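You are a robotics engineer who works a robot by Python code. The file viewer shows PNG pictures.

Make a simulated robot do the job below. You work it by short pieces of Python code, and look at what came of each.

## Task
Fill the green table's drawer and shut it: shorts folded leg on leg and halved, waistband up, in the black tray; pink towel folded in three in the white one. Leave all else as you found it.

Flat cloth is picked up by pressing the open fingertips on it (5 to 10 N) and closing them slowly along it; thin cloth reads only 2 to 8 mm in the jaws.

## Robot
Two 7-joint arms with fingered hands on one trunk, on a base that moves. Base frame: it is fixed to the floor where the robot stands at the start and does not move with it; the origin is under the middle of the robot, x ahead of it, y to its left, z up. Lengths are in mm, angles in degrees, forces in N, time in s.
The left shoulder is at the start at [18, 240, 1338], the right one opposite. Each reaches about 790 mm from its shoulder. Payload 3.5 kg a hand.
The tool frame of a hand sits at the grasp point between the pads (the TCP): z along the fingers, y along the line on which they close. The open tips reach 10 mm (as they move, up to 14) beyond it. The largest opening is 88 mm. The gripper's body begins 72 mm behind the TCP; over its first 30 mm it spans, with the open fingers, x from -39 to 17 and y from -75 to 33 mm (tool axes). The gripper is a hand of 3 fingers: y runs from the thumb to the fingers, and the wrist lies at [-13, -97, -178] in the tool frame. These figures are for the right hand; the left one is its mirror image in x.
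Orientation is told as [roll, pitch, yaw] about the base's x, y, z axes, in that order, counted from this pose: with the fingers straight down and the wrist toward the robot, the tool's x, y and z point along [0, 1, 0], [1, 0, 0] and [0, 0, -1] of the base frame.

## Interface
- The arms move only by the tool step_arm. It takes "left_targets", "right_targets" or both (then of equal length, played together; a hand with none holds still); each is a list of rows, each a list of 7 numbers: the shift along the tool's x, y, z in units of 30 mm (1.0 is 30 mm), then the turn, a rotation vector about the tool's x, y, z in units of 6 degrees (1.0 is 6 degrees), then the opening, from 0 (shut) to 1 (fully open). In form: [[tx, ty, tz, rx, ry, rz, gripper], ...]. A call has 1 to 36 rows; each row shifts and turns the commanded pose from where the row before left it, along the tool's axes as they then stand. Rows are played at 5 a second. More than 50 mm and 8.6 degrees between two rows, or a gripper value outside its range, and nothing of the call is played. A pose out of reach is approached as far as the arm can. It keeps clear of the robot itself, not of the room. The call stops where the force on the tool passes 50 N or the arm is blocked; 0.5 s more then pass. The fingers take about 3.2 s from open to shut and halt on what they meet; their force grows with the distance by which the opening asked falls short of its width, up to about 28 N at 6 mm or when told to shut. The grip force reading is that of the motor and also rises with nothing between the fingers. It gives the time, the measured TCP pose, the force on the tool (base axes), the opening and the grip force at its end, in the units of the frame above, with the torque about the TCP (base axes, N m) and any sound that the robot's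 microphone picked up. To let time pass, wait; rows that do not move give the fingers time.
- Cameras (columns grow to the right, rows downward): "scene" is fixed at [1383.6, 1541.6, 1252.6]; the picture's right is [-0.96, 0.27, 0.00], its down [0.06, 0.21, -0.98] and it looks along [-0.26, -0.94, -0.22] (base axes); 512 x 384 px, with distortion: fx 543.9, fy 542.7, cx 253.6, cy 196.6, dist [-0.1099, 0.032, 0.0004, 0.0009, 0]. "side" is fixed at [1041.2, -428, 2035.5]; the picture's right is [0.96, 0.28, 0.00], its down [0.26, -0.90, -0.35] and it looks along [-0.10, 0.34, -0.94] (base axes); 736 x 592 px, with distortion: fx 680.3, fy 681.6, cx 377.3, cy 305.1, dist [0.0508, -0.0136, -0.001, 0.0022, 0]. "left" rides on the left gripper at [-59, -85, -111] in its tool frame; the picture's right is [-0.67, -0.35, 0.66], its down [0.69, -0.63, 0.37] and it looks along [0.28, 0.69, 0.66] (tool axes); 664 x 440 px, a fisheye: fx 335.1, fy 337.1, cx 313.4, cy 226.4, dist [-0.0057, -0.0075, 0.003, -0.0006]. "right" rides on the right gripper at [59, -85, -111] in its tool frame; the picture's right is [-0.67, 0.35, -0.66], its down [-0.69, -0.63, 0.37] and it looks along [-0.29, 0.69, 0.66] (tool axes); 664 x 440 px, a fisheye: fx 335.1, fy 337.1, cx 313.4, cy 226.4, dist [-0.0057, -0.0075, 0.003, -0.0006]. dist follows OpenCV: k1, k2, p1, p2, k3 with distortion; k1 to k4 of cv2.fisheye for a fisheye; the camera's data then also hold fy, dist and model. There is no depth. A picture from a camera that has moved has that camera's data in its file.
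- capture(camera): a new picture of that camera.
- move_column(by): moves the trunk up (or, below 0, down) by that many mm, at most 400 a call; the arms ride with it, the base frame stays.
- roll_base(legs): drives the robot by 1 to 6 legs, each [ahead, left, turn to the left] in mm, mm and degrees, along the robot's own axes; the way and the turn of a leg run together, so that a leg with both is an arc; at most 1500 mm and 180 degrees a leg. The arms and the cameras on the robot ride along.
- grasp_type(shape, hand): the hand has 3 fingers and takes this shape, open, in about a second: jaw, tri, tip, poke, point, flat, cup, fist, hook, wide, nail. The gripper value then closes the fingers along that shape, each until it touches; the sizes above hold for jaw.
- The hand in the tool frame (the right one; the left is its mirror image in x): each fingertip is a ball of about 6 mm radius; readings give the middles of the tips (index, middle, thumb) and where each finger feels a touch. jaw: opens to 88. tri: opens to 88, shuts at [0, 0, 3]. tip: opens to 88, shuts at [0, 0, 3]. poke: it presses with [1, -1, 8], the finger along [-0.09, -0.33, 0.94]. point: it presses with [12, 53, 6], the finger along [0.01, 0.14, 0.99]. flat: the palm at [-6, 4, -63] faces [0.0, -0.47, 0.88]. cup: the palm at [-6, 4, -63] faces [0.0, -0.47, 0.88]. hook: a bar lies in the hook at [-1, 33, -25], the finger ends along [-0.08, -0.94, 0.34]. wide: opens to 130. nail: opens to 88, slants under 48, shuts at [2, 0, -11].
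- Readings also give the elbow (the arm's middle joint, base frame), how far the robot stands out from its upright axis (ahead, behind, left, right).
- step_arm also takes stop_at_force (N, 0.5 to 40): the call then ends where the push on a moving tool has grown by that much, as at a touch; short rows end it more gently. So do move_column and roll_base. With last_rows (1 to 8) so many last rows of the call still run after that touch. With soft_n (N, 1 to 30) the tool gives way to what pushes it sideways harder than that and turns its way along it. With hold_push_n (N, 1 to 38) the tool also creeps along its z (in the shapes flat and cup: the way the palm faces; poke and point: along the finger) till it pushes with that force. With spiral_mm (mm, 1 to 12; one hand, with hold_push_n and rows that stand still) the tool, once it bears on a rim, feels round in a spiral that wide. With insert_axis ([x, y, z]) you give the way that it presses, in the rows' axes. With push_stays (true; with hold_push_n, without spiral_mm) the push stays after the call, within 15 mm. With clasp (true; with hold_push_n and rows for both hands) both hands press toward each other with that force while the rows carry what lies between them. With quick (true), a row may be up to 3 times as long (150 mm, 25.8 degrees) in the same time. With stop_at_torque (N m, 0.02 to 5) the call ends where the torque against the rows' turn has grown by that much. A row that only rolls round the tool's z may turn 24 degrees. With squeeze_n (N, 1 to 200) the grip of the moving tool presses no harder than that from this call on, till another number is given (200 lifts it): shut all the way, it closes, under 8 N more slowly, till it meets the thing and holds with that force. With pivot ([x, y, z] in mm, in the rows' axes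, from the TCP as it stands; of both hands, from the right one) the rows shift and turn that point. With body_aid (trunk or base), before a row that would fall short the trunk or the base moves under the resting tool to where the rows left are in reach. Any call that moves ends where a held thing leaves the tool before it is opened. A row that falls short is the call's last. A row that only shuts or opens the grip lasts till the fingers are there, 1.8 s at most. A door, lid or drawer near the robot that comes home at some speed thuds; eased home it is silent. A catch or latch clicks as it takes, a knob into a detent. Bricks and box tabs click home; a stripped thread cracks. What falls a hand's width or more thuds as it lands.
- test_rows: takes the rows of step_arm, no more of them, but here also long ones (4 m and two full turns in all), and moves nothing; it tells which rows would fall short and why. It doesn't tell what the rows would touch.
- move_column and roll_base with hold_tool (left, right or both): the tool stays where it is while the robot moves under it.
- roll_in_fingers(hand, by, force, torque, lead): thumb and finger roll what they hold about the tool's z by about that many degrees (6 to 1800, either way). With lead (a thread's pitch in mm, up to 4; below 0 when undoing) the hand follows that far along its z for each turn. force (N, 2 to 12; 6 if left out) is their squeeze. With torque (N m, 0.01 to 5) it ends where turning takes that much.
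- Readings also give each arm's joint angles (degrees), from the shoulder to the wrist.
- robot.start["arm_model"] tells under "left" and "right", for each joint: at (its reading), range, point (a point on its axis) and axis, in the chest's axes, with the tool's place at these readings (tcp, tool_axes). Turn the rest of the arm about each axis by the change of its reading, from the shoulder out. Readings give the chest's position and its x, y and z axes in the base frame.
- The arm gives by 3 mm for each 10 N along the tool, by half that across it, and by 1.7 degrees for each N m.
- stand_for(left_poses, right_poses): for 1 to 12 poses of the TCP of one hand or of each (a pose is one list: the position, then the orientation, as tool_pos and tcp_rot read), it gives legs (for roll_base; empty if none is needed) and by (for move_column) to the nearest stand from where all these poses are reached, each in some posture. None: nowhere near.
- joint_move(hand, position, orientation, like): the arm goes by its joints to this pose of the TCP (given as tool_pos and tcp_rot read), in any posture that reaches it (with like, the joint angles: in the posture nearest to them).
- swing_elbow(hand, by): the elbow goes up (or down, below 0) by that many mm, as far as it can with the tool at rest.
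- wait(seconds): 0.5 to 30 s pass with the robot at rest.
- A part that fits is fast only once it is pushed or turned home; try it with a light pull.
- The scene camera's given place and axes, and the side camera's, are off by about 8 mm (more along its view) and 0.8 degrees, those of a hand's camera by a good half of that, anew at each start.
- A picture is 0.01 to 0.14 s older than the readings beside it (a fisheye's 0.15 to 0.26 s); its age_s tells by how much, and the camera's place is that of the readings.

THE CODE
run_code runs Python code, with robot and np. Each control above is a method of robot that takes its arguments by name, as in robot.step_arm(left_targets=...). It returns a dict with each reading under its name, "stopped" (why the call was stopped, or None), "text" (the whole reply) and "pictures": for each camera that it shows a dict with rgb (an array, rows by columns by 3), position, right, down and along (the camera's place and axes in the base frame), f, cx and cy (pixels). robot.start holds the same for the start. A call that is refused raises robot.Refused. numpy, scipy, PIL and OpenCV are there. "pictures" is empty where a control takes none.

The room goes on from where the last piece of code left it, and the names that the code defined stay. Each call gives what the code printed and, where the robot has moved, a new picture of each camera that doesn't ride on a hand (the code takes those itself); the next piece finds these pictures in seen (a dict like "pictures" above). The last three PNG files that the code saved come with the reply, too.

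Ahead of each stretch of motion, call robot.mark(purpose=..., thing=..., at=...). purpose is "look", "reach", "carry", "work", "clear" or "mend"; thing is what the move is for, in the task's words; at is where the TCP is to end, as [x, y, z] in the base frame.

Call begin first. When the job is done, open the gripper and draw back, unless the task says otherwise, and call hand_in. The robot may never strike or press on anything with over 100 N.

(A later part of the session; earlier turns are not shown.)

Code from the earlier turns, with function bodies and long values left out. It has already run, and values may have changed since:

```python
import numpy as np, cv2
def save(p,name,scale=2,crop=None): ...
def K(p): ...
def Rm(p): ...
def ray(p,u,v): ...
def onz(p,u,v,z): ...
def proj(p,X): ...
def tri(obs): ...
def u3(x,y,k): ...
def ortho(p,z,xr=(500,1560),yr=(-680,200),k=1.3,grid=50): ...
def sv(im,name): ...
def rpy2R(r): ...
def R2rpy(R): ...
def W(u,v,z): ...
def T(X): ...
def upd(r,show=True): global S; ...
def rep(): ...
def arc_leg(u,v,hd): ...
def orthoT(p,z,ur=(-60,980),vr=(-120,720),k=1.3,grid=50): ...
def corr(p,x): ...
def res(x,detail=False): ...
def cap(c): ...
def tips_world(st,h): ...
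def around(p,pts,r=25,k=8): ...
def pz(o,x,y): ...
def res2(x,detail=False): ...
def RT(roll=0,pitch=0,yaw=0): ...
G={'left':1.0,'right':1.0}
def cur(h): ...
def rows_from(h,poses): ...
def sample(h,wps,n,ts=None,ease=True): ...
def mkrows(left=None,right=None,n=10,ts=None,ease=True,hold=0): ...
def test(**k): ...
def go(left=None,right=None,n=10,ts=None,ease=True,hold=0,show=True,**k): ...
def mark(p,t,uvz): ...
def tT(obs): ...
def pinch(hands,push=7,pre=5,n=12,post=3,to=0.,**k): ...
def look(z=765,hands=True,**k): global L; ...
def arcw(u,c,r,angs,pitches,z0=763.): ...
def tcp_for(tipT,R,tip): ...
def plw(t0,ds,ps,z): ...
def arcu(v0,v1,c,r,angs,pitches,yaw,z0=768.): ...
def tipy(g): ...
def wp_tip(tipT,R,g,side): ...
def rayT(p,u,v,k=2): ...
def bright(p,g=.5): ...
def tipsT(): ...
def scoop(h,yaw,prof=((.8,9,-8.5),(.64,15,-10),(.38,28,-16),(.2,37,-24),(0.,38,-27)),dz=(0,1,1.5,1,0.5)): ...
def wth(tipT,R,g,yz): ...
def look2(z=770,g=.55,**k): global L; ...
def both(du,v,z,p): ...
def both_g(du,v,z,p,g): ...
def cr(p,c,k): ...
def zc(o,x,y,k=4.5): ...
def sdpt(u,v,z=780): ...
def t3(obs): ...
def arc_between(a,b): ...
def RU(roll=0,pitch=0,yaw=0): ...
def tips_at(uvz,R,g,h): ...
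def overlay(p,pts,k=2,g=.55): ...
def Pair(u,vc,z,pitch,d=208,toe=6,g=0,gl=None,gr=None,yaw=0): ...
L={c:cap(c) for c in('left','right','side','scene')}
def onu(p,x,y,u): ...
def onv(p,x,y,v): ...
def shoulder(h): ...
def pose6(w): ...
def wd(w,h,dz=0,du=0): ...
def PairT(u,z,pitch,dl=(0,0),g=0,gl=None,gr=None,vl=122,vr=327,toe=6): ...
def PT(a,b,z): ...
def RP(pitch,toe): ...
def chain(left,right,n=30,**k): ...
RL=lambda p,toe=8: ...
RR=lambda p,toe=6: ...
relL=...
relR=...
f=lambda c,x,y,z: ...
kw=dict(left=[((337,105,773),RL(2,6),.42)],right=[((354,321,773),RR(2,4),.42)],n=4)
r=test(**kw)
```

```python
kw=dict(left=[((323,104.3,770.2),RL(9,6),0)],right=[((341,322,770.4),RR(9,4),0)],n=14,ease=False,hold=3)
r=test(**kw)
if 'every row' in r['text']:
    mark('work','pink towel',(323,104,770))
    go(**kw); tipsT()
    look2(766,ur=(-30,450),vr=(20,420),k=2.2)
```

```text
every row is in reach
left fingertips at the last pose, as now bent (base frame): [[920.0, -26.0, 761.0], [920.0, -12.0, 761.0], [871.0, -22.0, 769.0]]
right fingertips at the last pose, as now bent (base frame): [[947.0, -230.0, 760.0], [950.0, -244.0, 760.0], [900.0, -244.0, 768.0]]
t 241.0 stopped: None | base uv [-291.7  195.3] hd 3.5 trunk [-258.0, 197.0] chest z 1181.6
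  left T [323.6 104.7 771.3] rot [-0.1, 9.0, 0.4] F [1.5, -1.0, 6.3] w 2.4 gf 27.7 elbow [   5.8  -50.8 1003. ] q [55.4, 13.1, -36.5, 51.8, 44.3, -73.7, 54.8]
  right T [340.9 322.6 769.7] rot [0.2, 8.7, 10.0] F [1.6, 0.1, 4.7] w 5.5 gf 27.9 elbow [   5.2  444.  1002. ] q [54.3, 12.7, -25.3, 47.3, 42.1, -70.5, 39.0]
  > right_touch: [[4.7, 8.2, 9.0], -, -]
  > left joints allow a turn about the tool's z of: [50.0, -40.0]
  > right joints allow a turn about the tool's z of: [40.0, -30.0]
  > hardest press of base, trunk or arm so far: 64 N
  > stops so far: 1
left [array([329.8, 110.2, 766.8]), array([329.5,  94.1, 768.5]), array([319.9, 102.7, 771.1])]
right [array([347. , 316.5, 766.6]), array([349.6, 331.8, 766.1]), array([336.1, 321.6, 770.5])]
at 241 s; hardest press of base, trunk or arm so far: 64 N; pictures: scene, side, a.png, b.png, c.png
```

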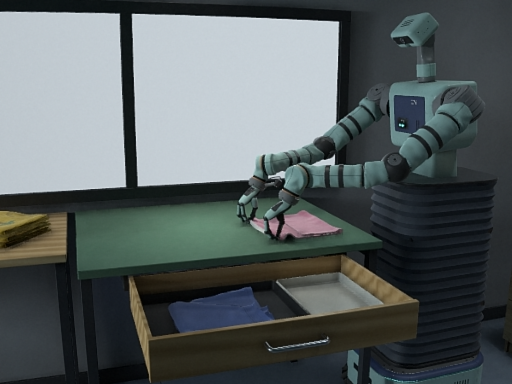

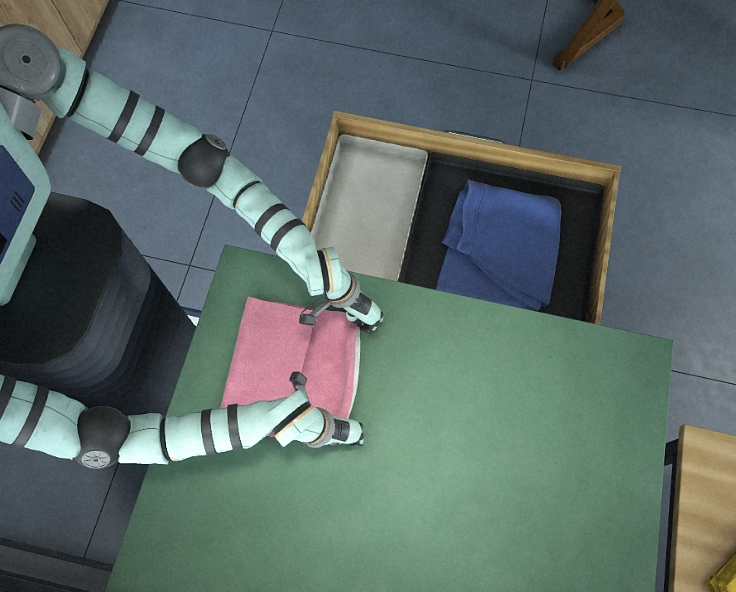

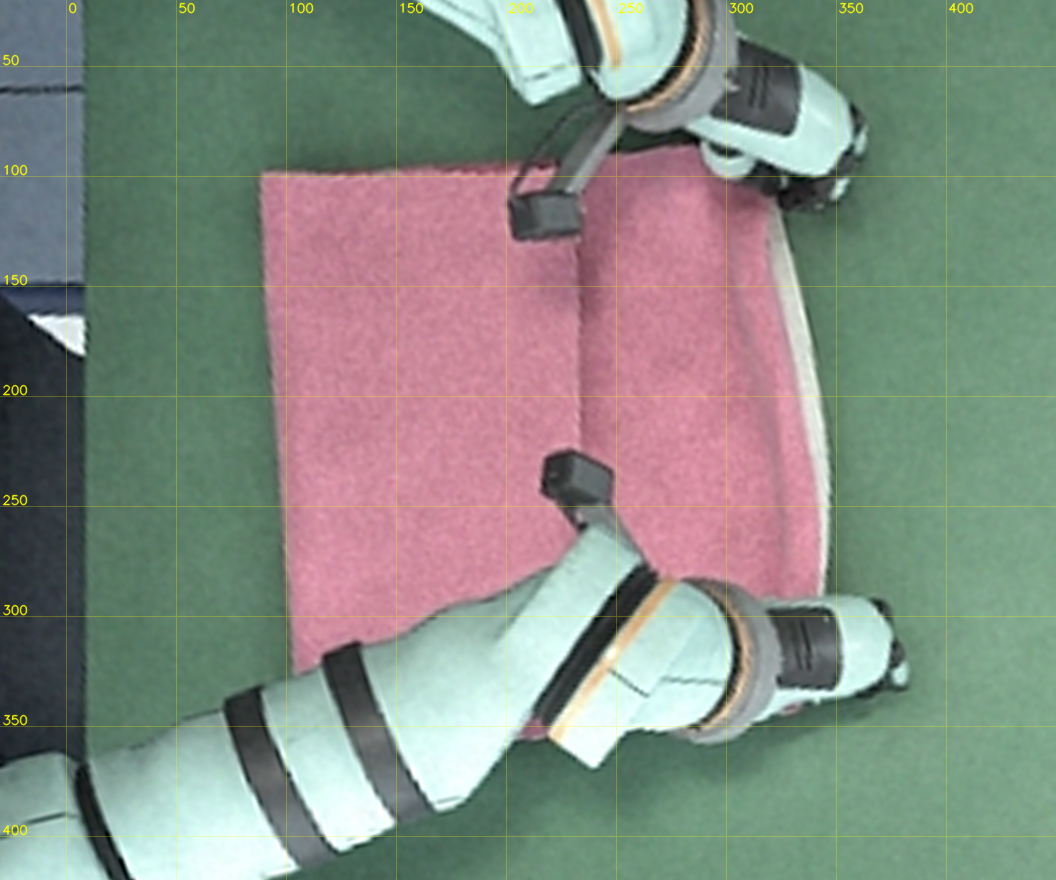

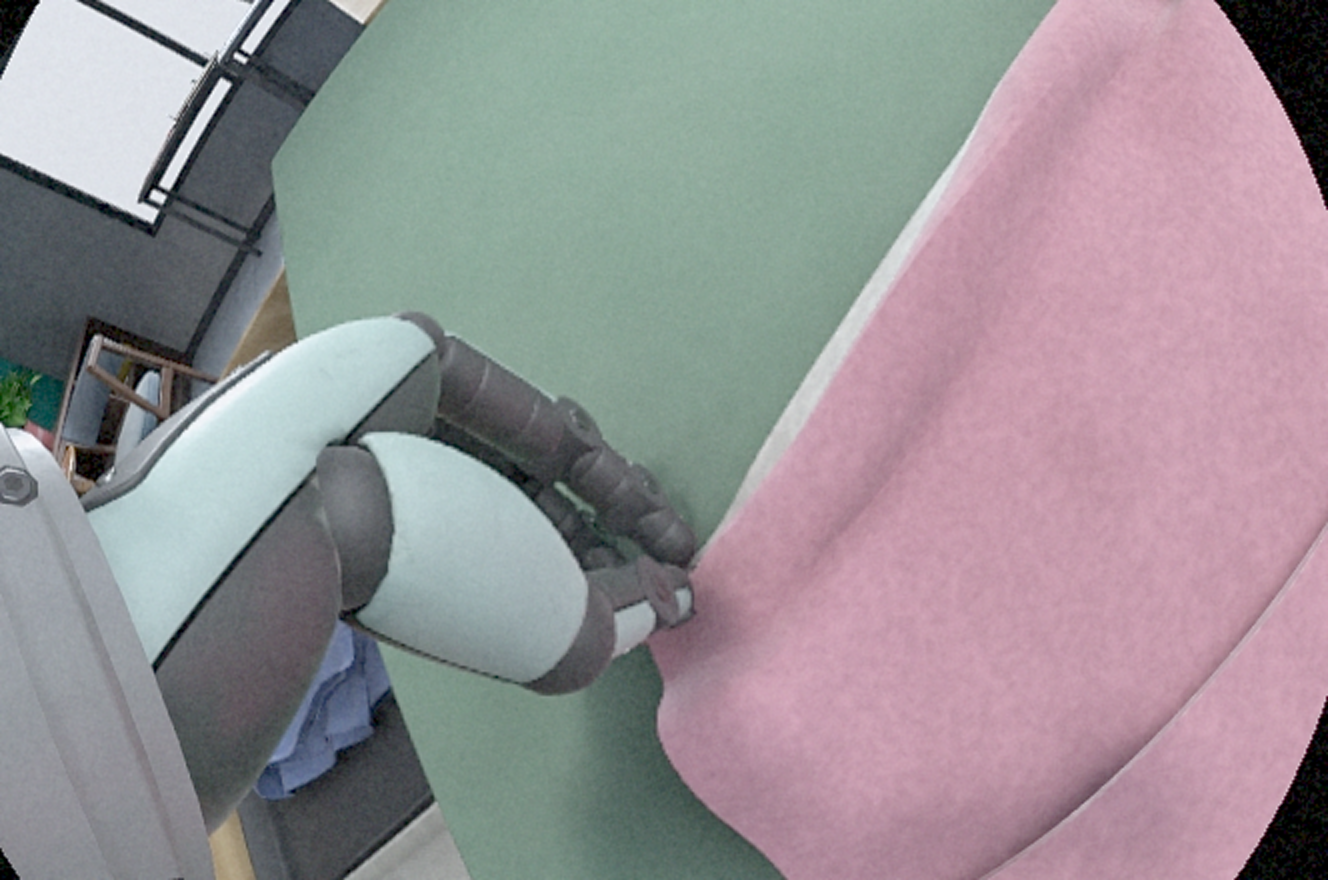

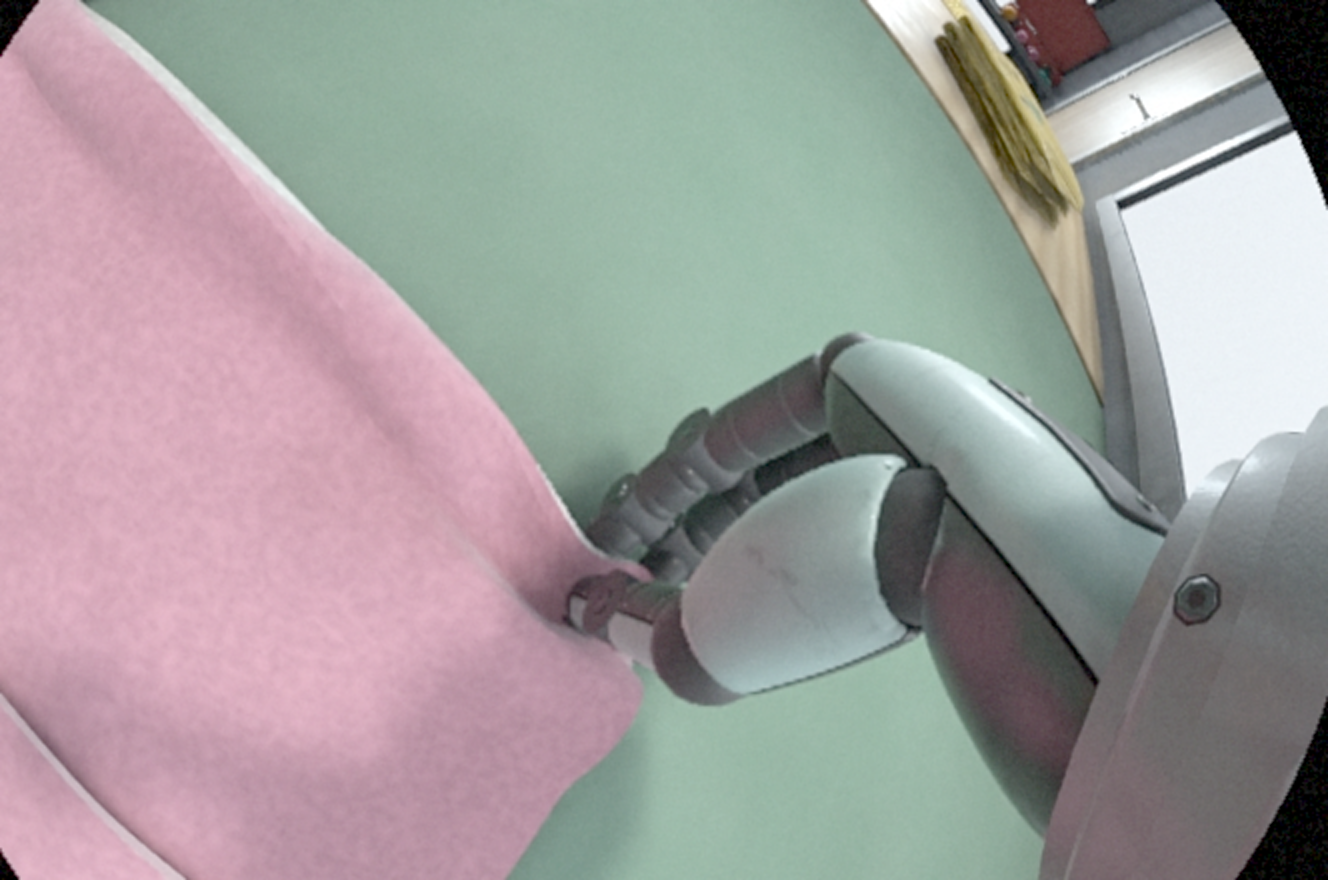

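```python
save(bright(L['right'],.5),'c.png',6,crop=(220,220,390,400))
save(bright(L['left'],.5),'b.png',6,crop=(260,220,430,400))
save(bright(L['scene'],.7),'a.png',9,crop=(230,190,350,250))
```

```text
at 241 s; hardest press of base, trunk or arm so far: 64 N; pictures: c.png, b.png, a.png
```

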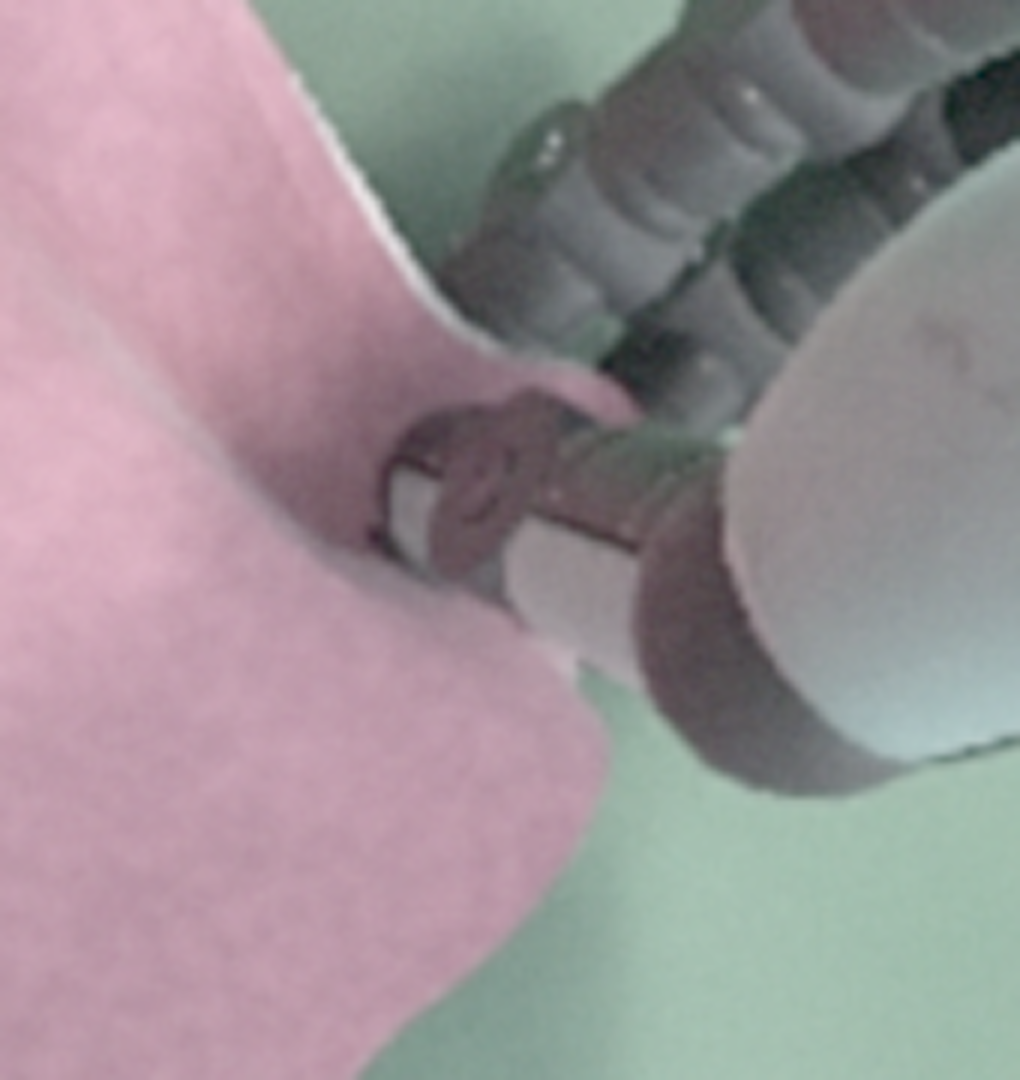

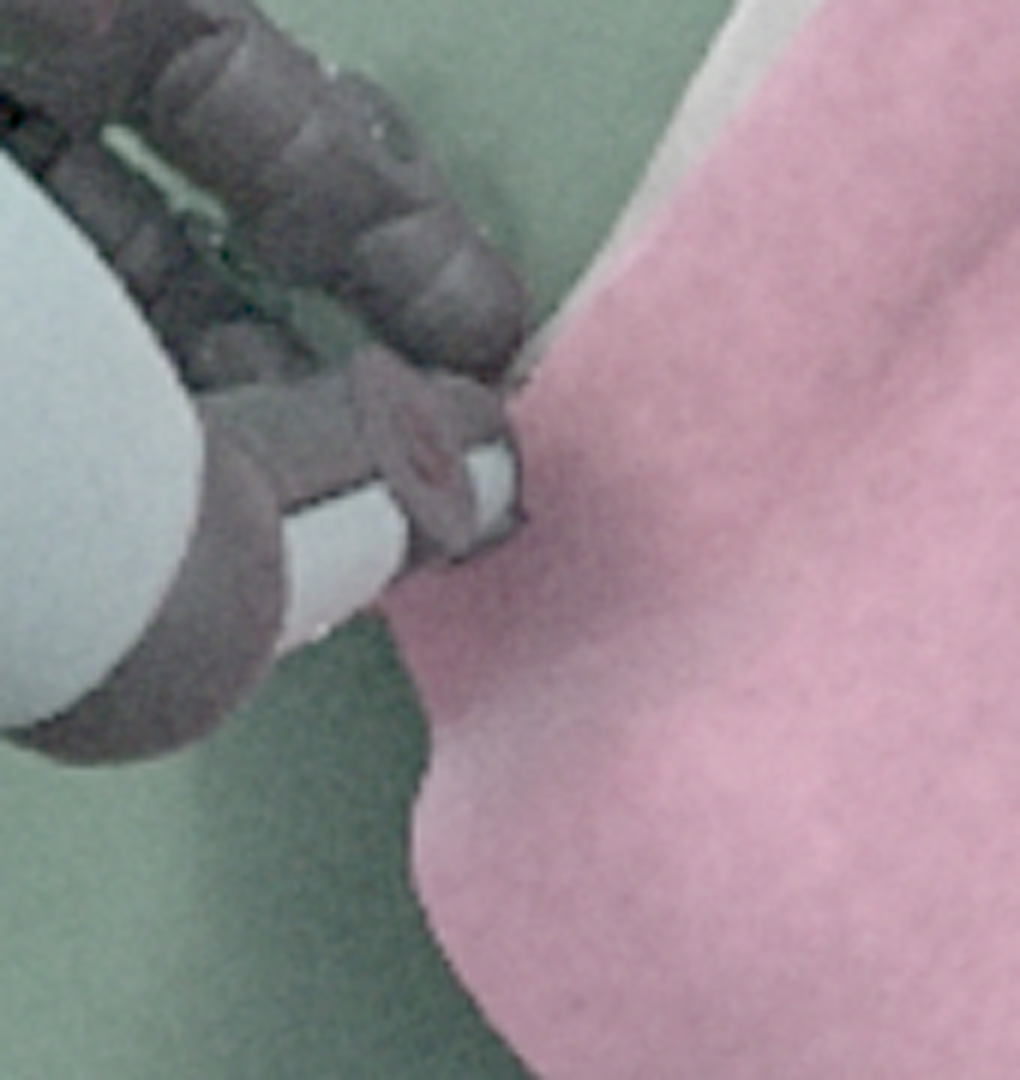

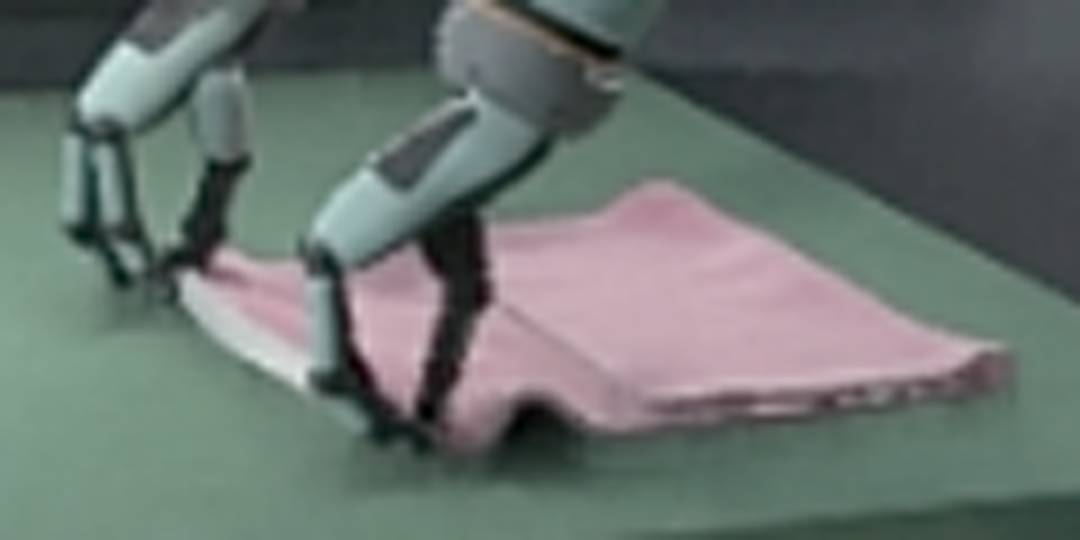

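```python
lw=[((316,105,812),RL(5,6),0),((278,107,856),RL(-2,6),0),((228,110,870),RL(-8,6),0)]
rw=[((335,322.6,812),RR(5,4),0),((298,324,856),RR(-2,4),0),((250,327,868),RR(-8,4),0)]
lw2=[((165,113,853),RL(-13,8),0),((122,115.5,815),RL(-17,8),0),((103,116.5,786),RL(-20,8),0)]
rw2=[((190,331,853),RR(-13,6),0),((149,333,817),RR(-17,6),0),((131,334,790),RR(-20,6),0)]
print(chain(lw+lw2,rw+rw2))
kw=dict(left=lw,right=rw,n=11,ts=[42,100,152])
r=test(**kw)
if 'every row' in r['text']:
    mark('work','pink towel',lw2[-1][0])
    go(**kw); tipsT()
    look2(766,ur=(-30,450),vr=(20,420),k=2.2)
```

```text
every row is in reach
left 
every row is in reach
left fingertips at the last pose, as now bent (base frame): [[809.0, -37.0, 865.0], [808.0, -21.0, 865.0], [799.0, -31.0, 865.0]]
right fingertips at the last pose, as now bent (base frame): [[841.0, -242.0, 864.0], [845.0, -258.0, 865.0], [831.0, -249.0, 864.0]]
t 241.9 stopped: stopped in row 4 (left hand): the held thing left the tool; the commanded pose is now the measured one | base uv [-291.8  195.2] hd 3.5 trunk [-258.0, 197.0] chest z 1181.5
  left T [317.  103.7 802.9] rot [0.0, 5.5, 0.0] F [-0.4, 1.1, -0.4] w 0.2 gf 27.7 elbow [ -4.  -72.3 993. ] q [52.0, 16.2, -35.3, 65.0, 43.5, -80.7, 59.8]
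  right T [335.3 322.2 803.9] rot [0.1, 5.6, 10.4] F [1.4, -0.6, -1.8] w 5.1 gf 28.5 elbow [ -6.8 462.3 988. ] q [50.3, 15.1, -23.8, 61.3, 42.2, -78.3, 43.8]
  > left joints allow a turn about the tool's z of: [70.0, -60.0]
  > right joints allow a turn about the tool's z of: [60.0, -50.0]
  > hardest press of base, trunk or arm so far: 64 N
  > stops so far: 1
  > stopped in row 4 (left hand): the held thing left the tool; the commanded pose is now the measured one
left [array([314. , 107. , 803.9]), array([319.5,  94.1, 801.9]), array([326.7, 103.8, 806.1])]
right [array([342.1, 315.6, 801.4]), array([344.2, 330.6, 800.4]), array([330.5, 321.2, 804.5])]
at 242 s; hardest press of base, trunk or arm so far: 64 N; pictures: scene, side, a.png, b.png, c.png
```

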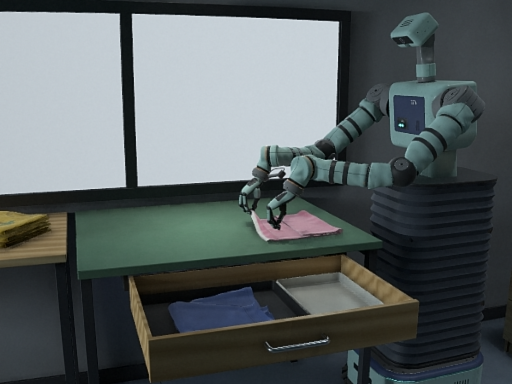

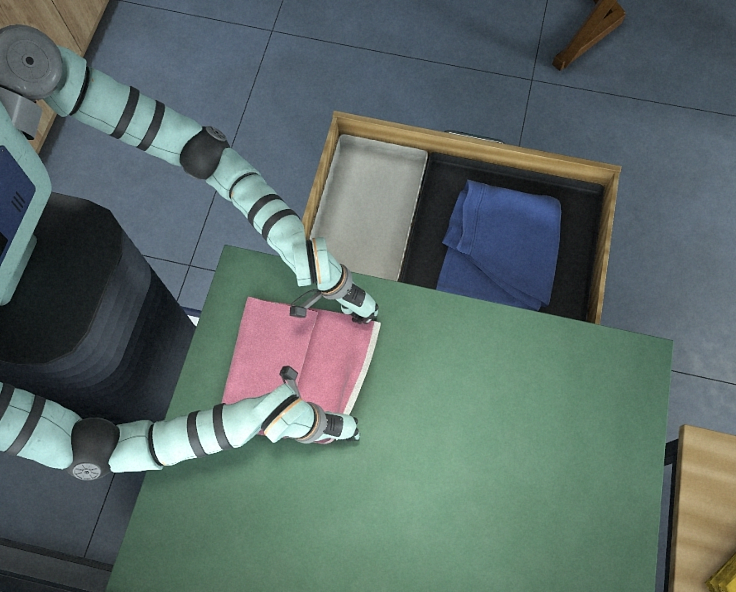

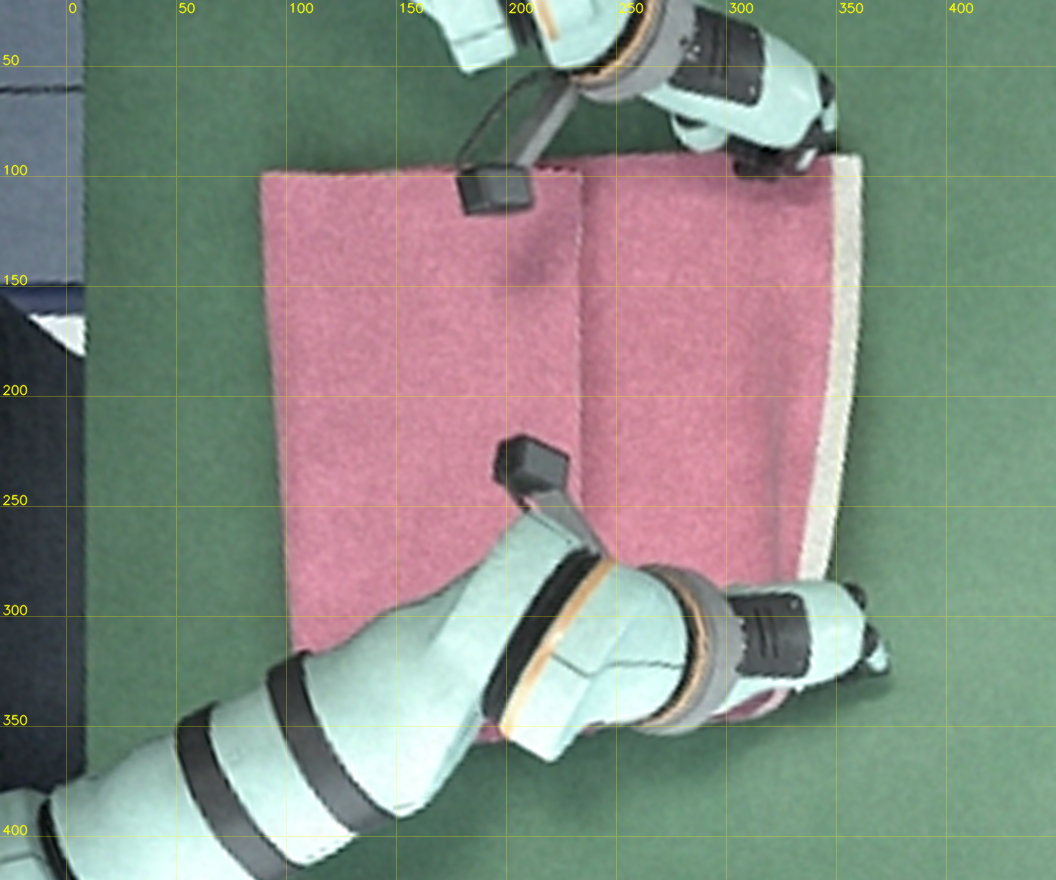

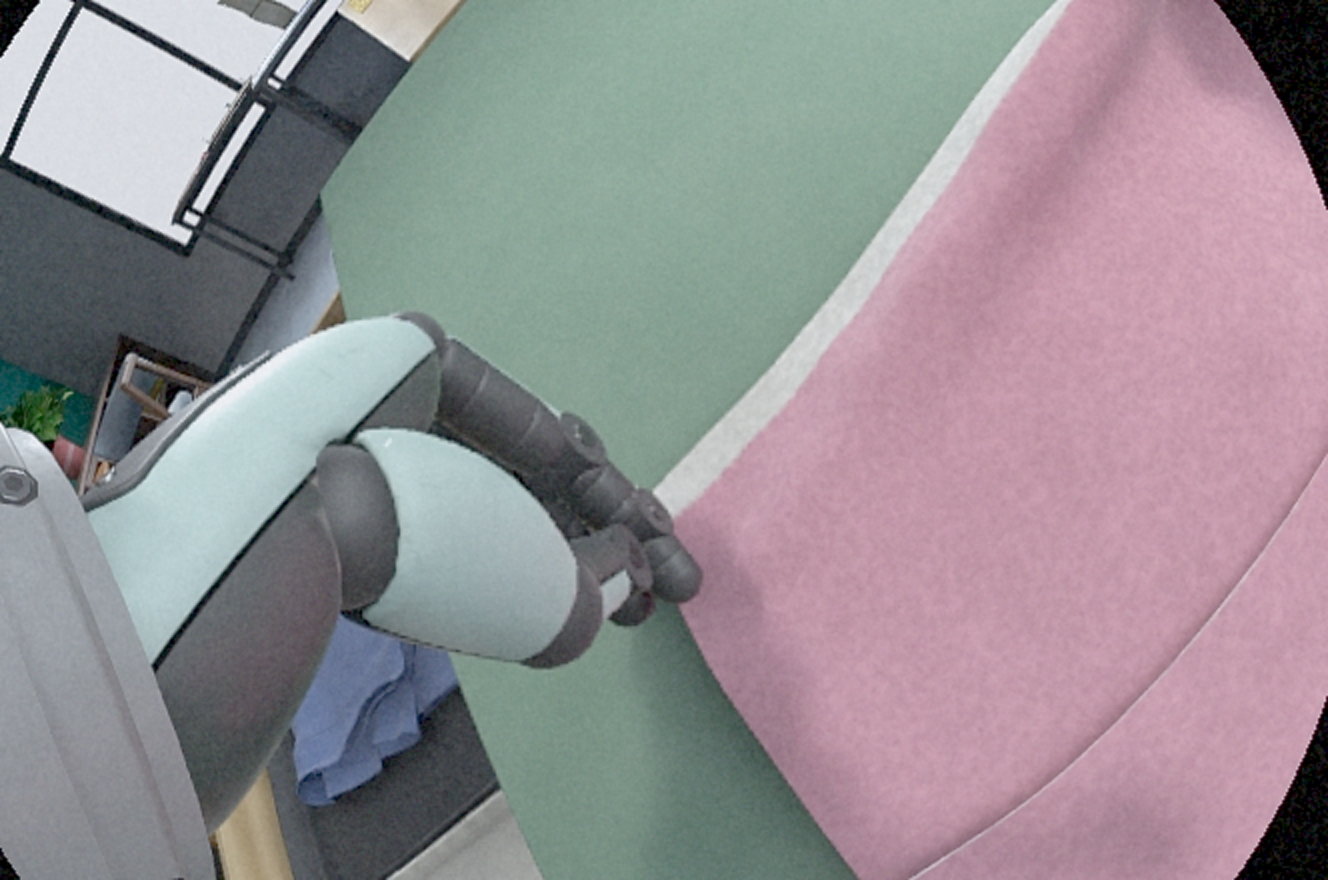

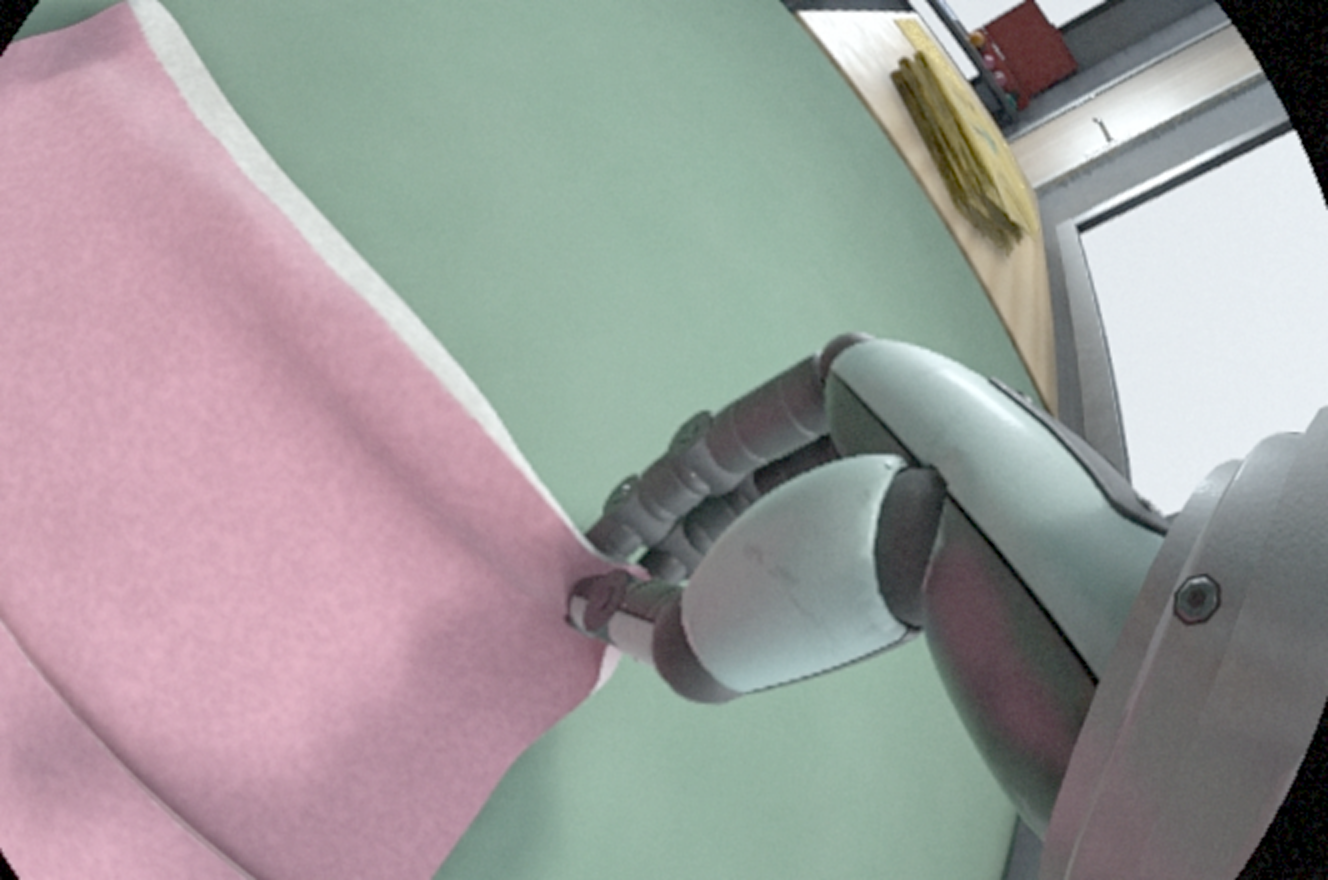

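```python
print('B',f('left',652,490,764),'edge',f('left',760,378,764))
mark('mend','pink towel',(339,107,772))
kw=dict(left=[((330,105,798),RL(1,6),.25),((339,107,786),RL(-2,6),.36),((339,107,774),RL(-2,6),.36)],n=10,ts=[4,7,10],ease=False)
r=test(**kw)
if 'every row' in r['text']:
    go(**kw,show=False)
    upd(robot.step_arm(left_targets=[[0,0,0,0,0,0,.36]]*5,hold_push_n=8)); tipsT()
    look2(766,ur=(-30,450),vr=(20,420),k=2.2)
```

```text
B [365.7  99.7 764. ] edge [364.5 146.7 764. ]
every row is in reach
left fingertips at the last pose, as now bent (base frame): [[910.0, -28.0, 775.0], [915.0, -15.0, 773.0], [922.0, -23.0, 778.0]]
t 245.7 stopped: None | base uv [-291.7  195.2] hd 3.5 trunk [-258.0, 197.0] chest z 1181.6
  left T [340.1 107.6 772.2] rot [0.0, -1.6, 0.3] F [-1.7, 2.1, 8.5] w 31.7 gf 0.0 elbow [ -4.6 -60.4 991. ] q [52.2, 14.2, -38.9, 56.3, 32.3, -64.1, 58.5]
  right T [335.2 322.2 804. ] rot [0.2, 5.7, 10.4] F [1.5, 1.0, -1.2] w 5.1 gf 27.7 elbow [ -5.8 461.4 989. ] q [50.5, 15.0, -23.8, 60.9, 42.3, -78.2, 43.7]
  > left joints allow a turn about the tool's z of: [60.0, -50.0]
  > hardest press of base, trunk or arm so far: 64 N
  > stops so far: 1
left [array([360.7, 113.4, 768.9]), array([362.9,  99.2, 769.8]), array([317.6, 106.5, 768.8])]
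right [array([342. , 315.6, 801.5]), array([344.1, 330.6, 800.5]), array([330.4, 321.2, 804.6])]
at 246 s; hardest press of base, trunk or arm so far: 64 N; pictures: scene, side, a.png, b.png, c.png
```

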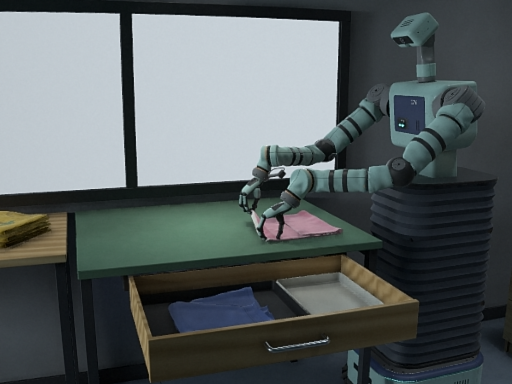

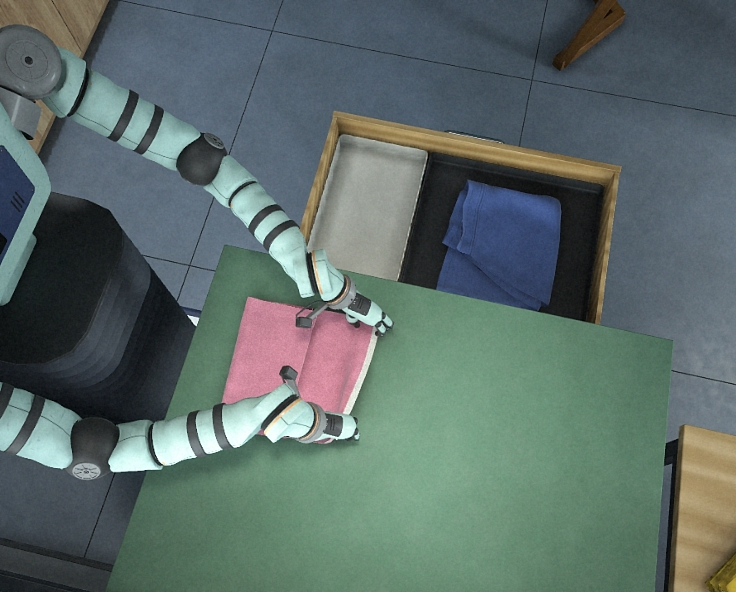

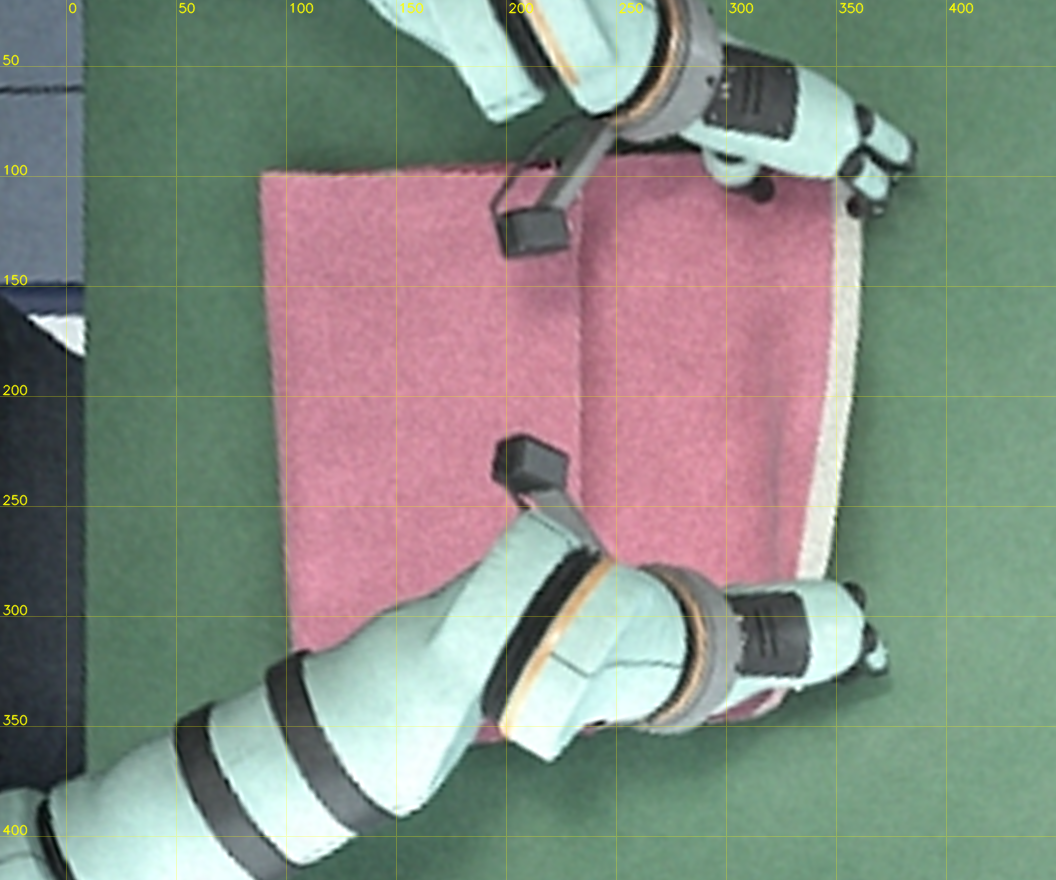

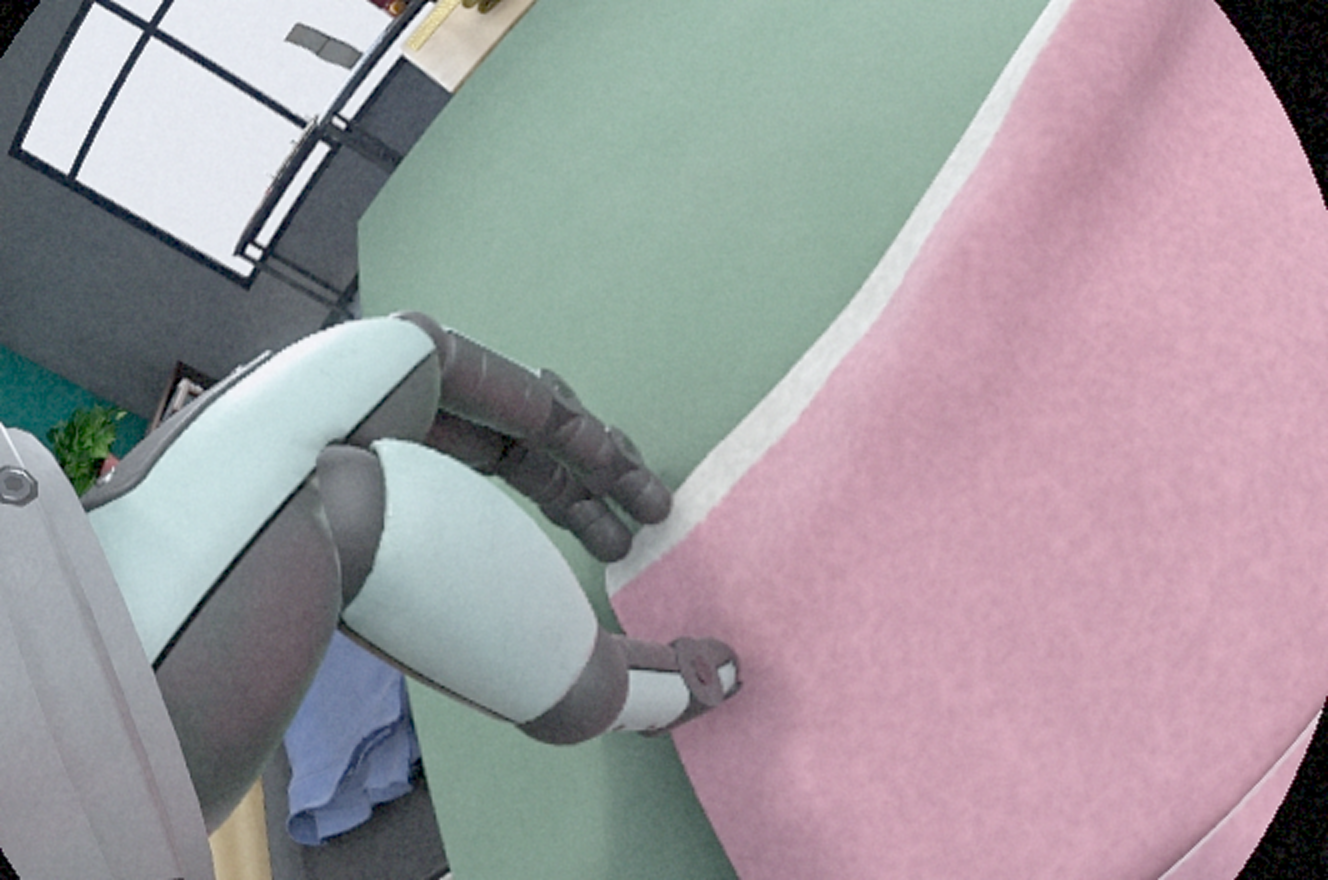

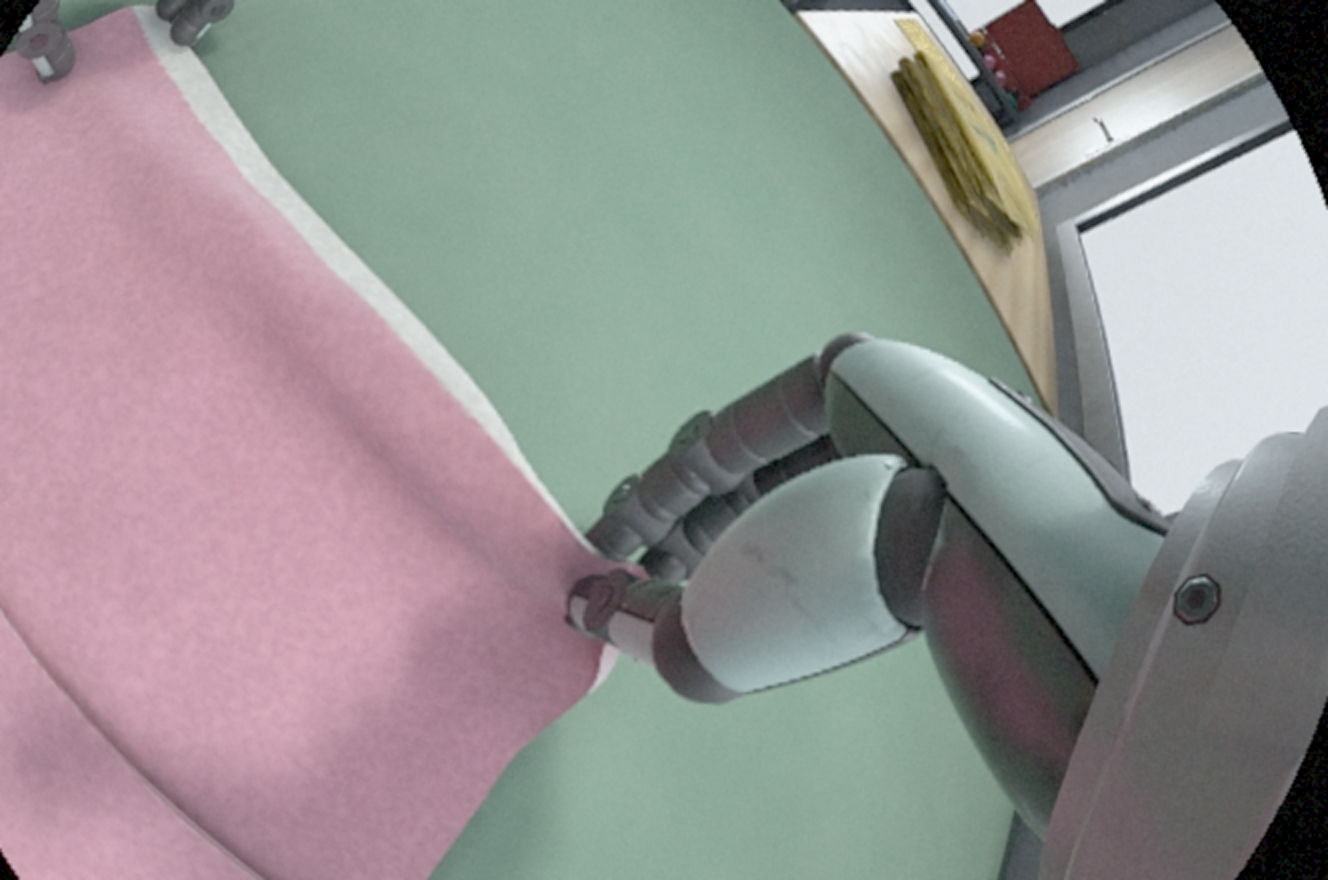

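```python
rows=[[0,-15/12/30,0,0,0,0,float(g)] for g in np.linspace(.36,0,13)[1:]]+[[0,0,0,0,0,0,0]]*3
mark('mend','pink towel',(325,107,772))
upd(robot.step_arm(left_targets=rows,hold_push_n=8)); G['left']=0; tipsT()
look2(766,ur=(-30,450),vr=(20,420),k=2.2)
```

```text
t 249.1 stopped: None | base uv [-291.7  195.3] hd 3.5 trunk [-258.0, 197.0] chest z 1181.6
  left T [326.4 107.5 771. ] rot [-0.1, -2.2, 0.3] F [3.7, 1.3, 9.1] w 4.4 gf 28.1 elbow [-16.1 -70.  979. ] q [49.0, 15.3, -38.7, 62.2, 31.0, -66.6, 60.8]
  right T [335.3 322.2 804. ] rot [0.2, 5.7, 10.4] F [1.6, 0.9, -1.2] w 5.1 gf 28.2 elbow [ -6.8 461.3 989. ] q [50.5, 15.0, -23.8, 61.0, 42.3, -78.3, 43.7]
  > left joints allow a turn about the tool's z of: [60.0, -60.0]
  > hardest press of base, trunk or arm so far: 64 N
  > stops so far: 1
left [array([333.9, 113.3, 768.5]), array([333.8,  99.1, 769. ]), array([322.9, 108.2, 769.2])]
right [array([342.1, 315.6, 801.5]), array([344.2, 330.6, 800.5]), array([330.5, 321.2, 804.6])]
at 249 s; hardest press of base, trunk or arm so far: 64 N; pictures: scene, side, a.png, b.png, c.png
```

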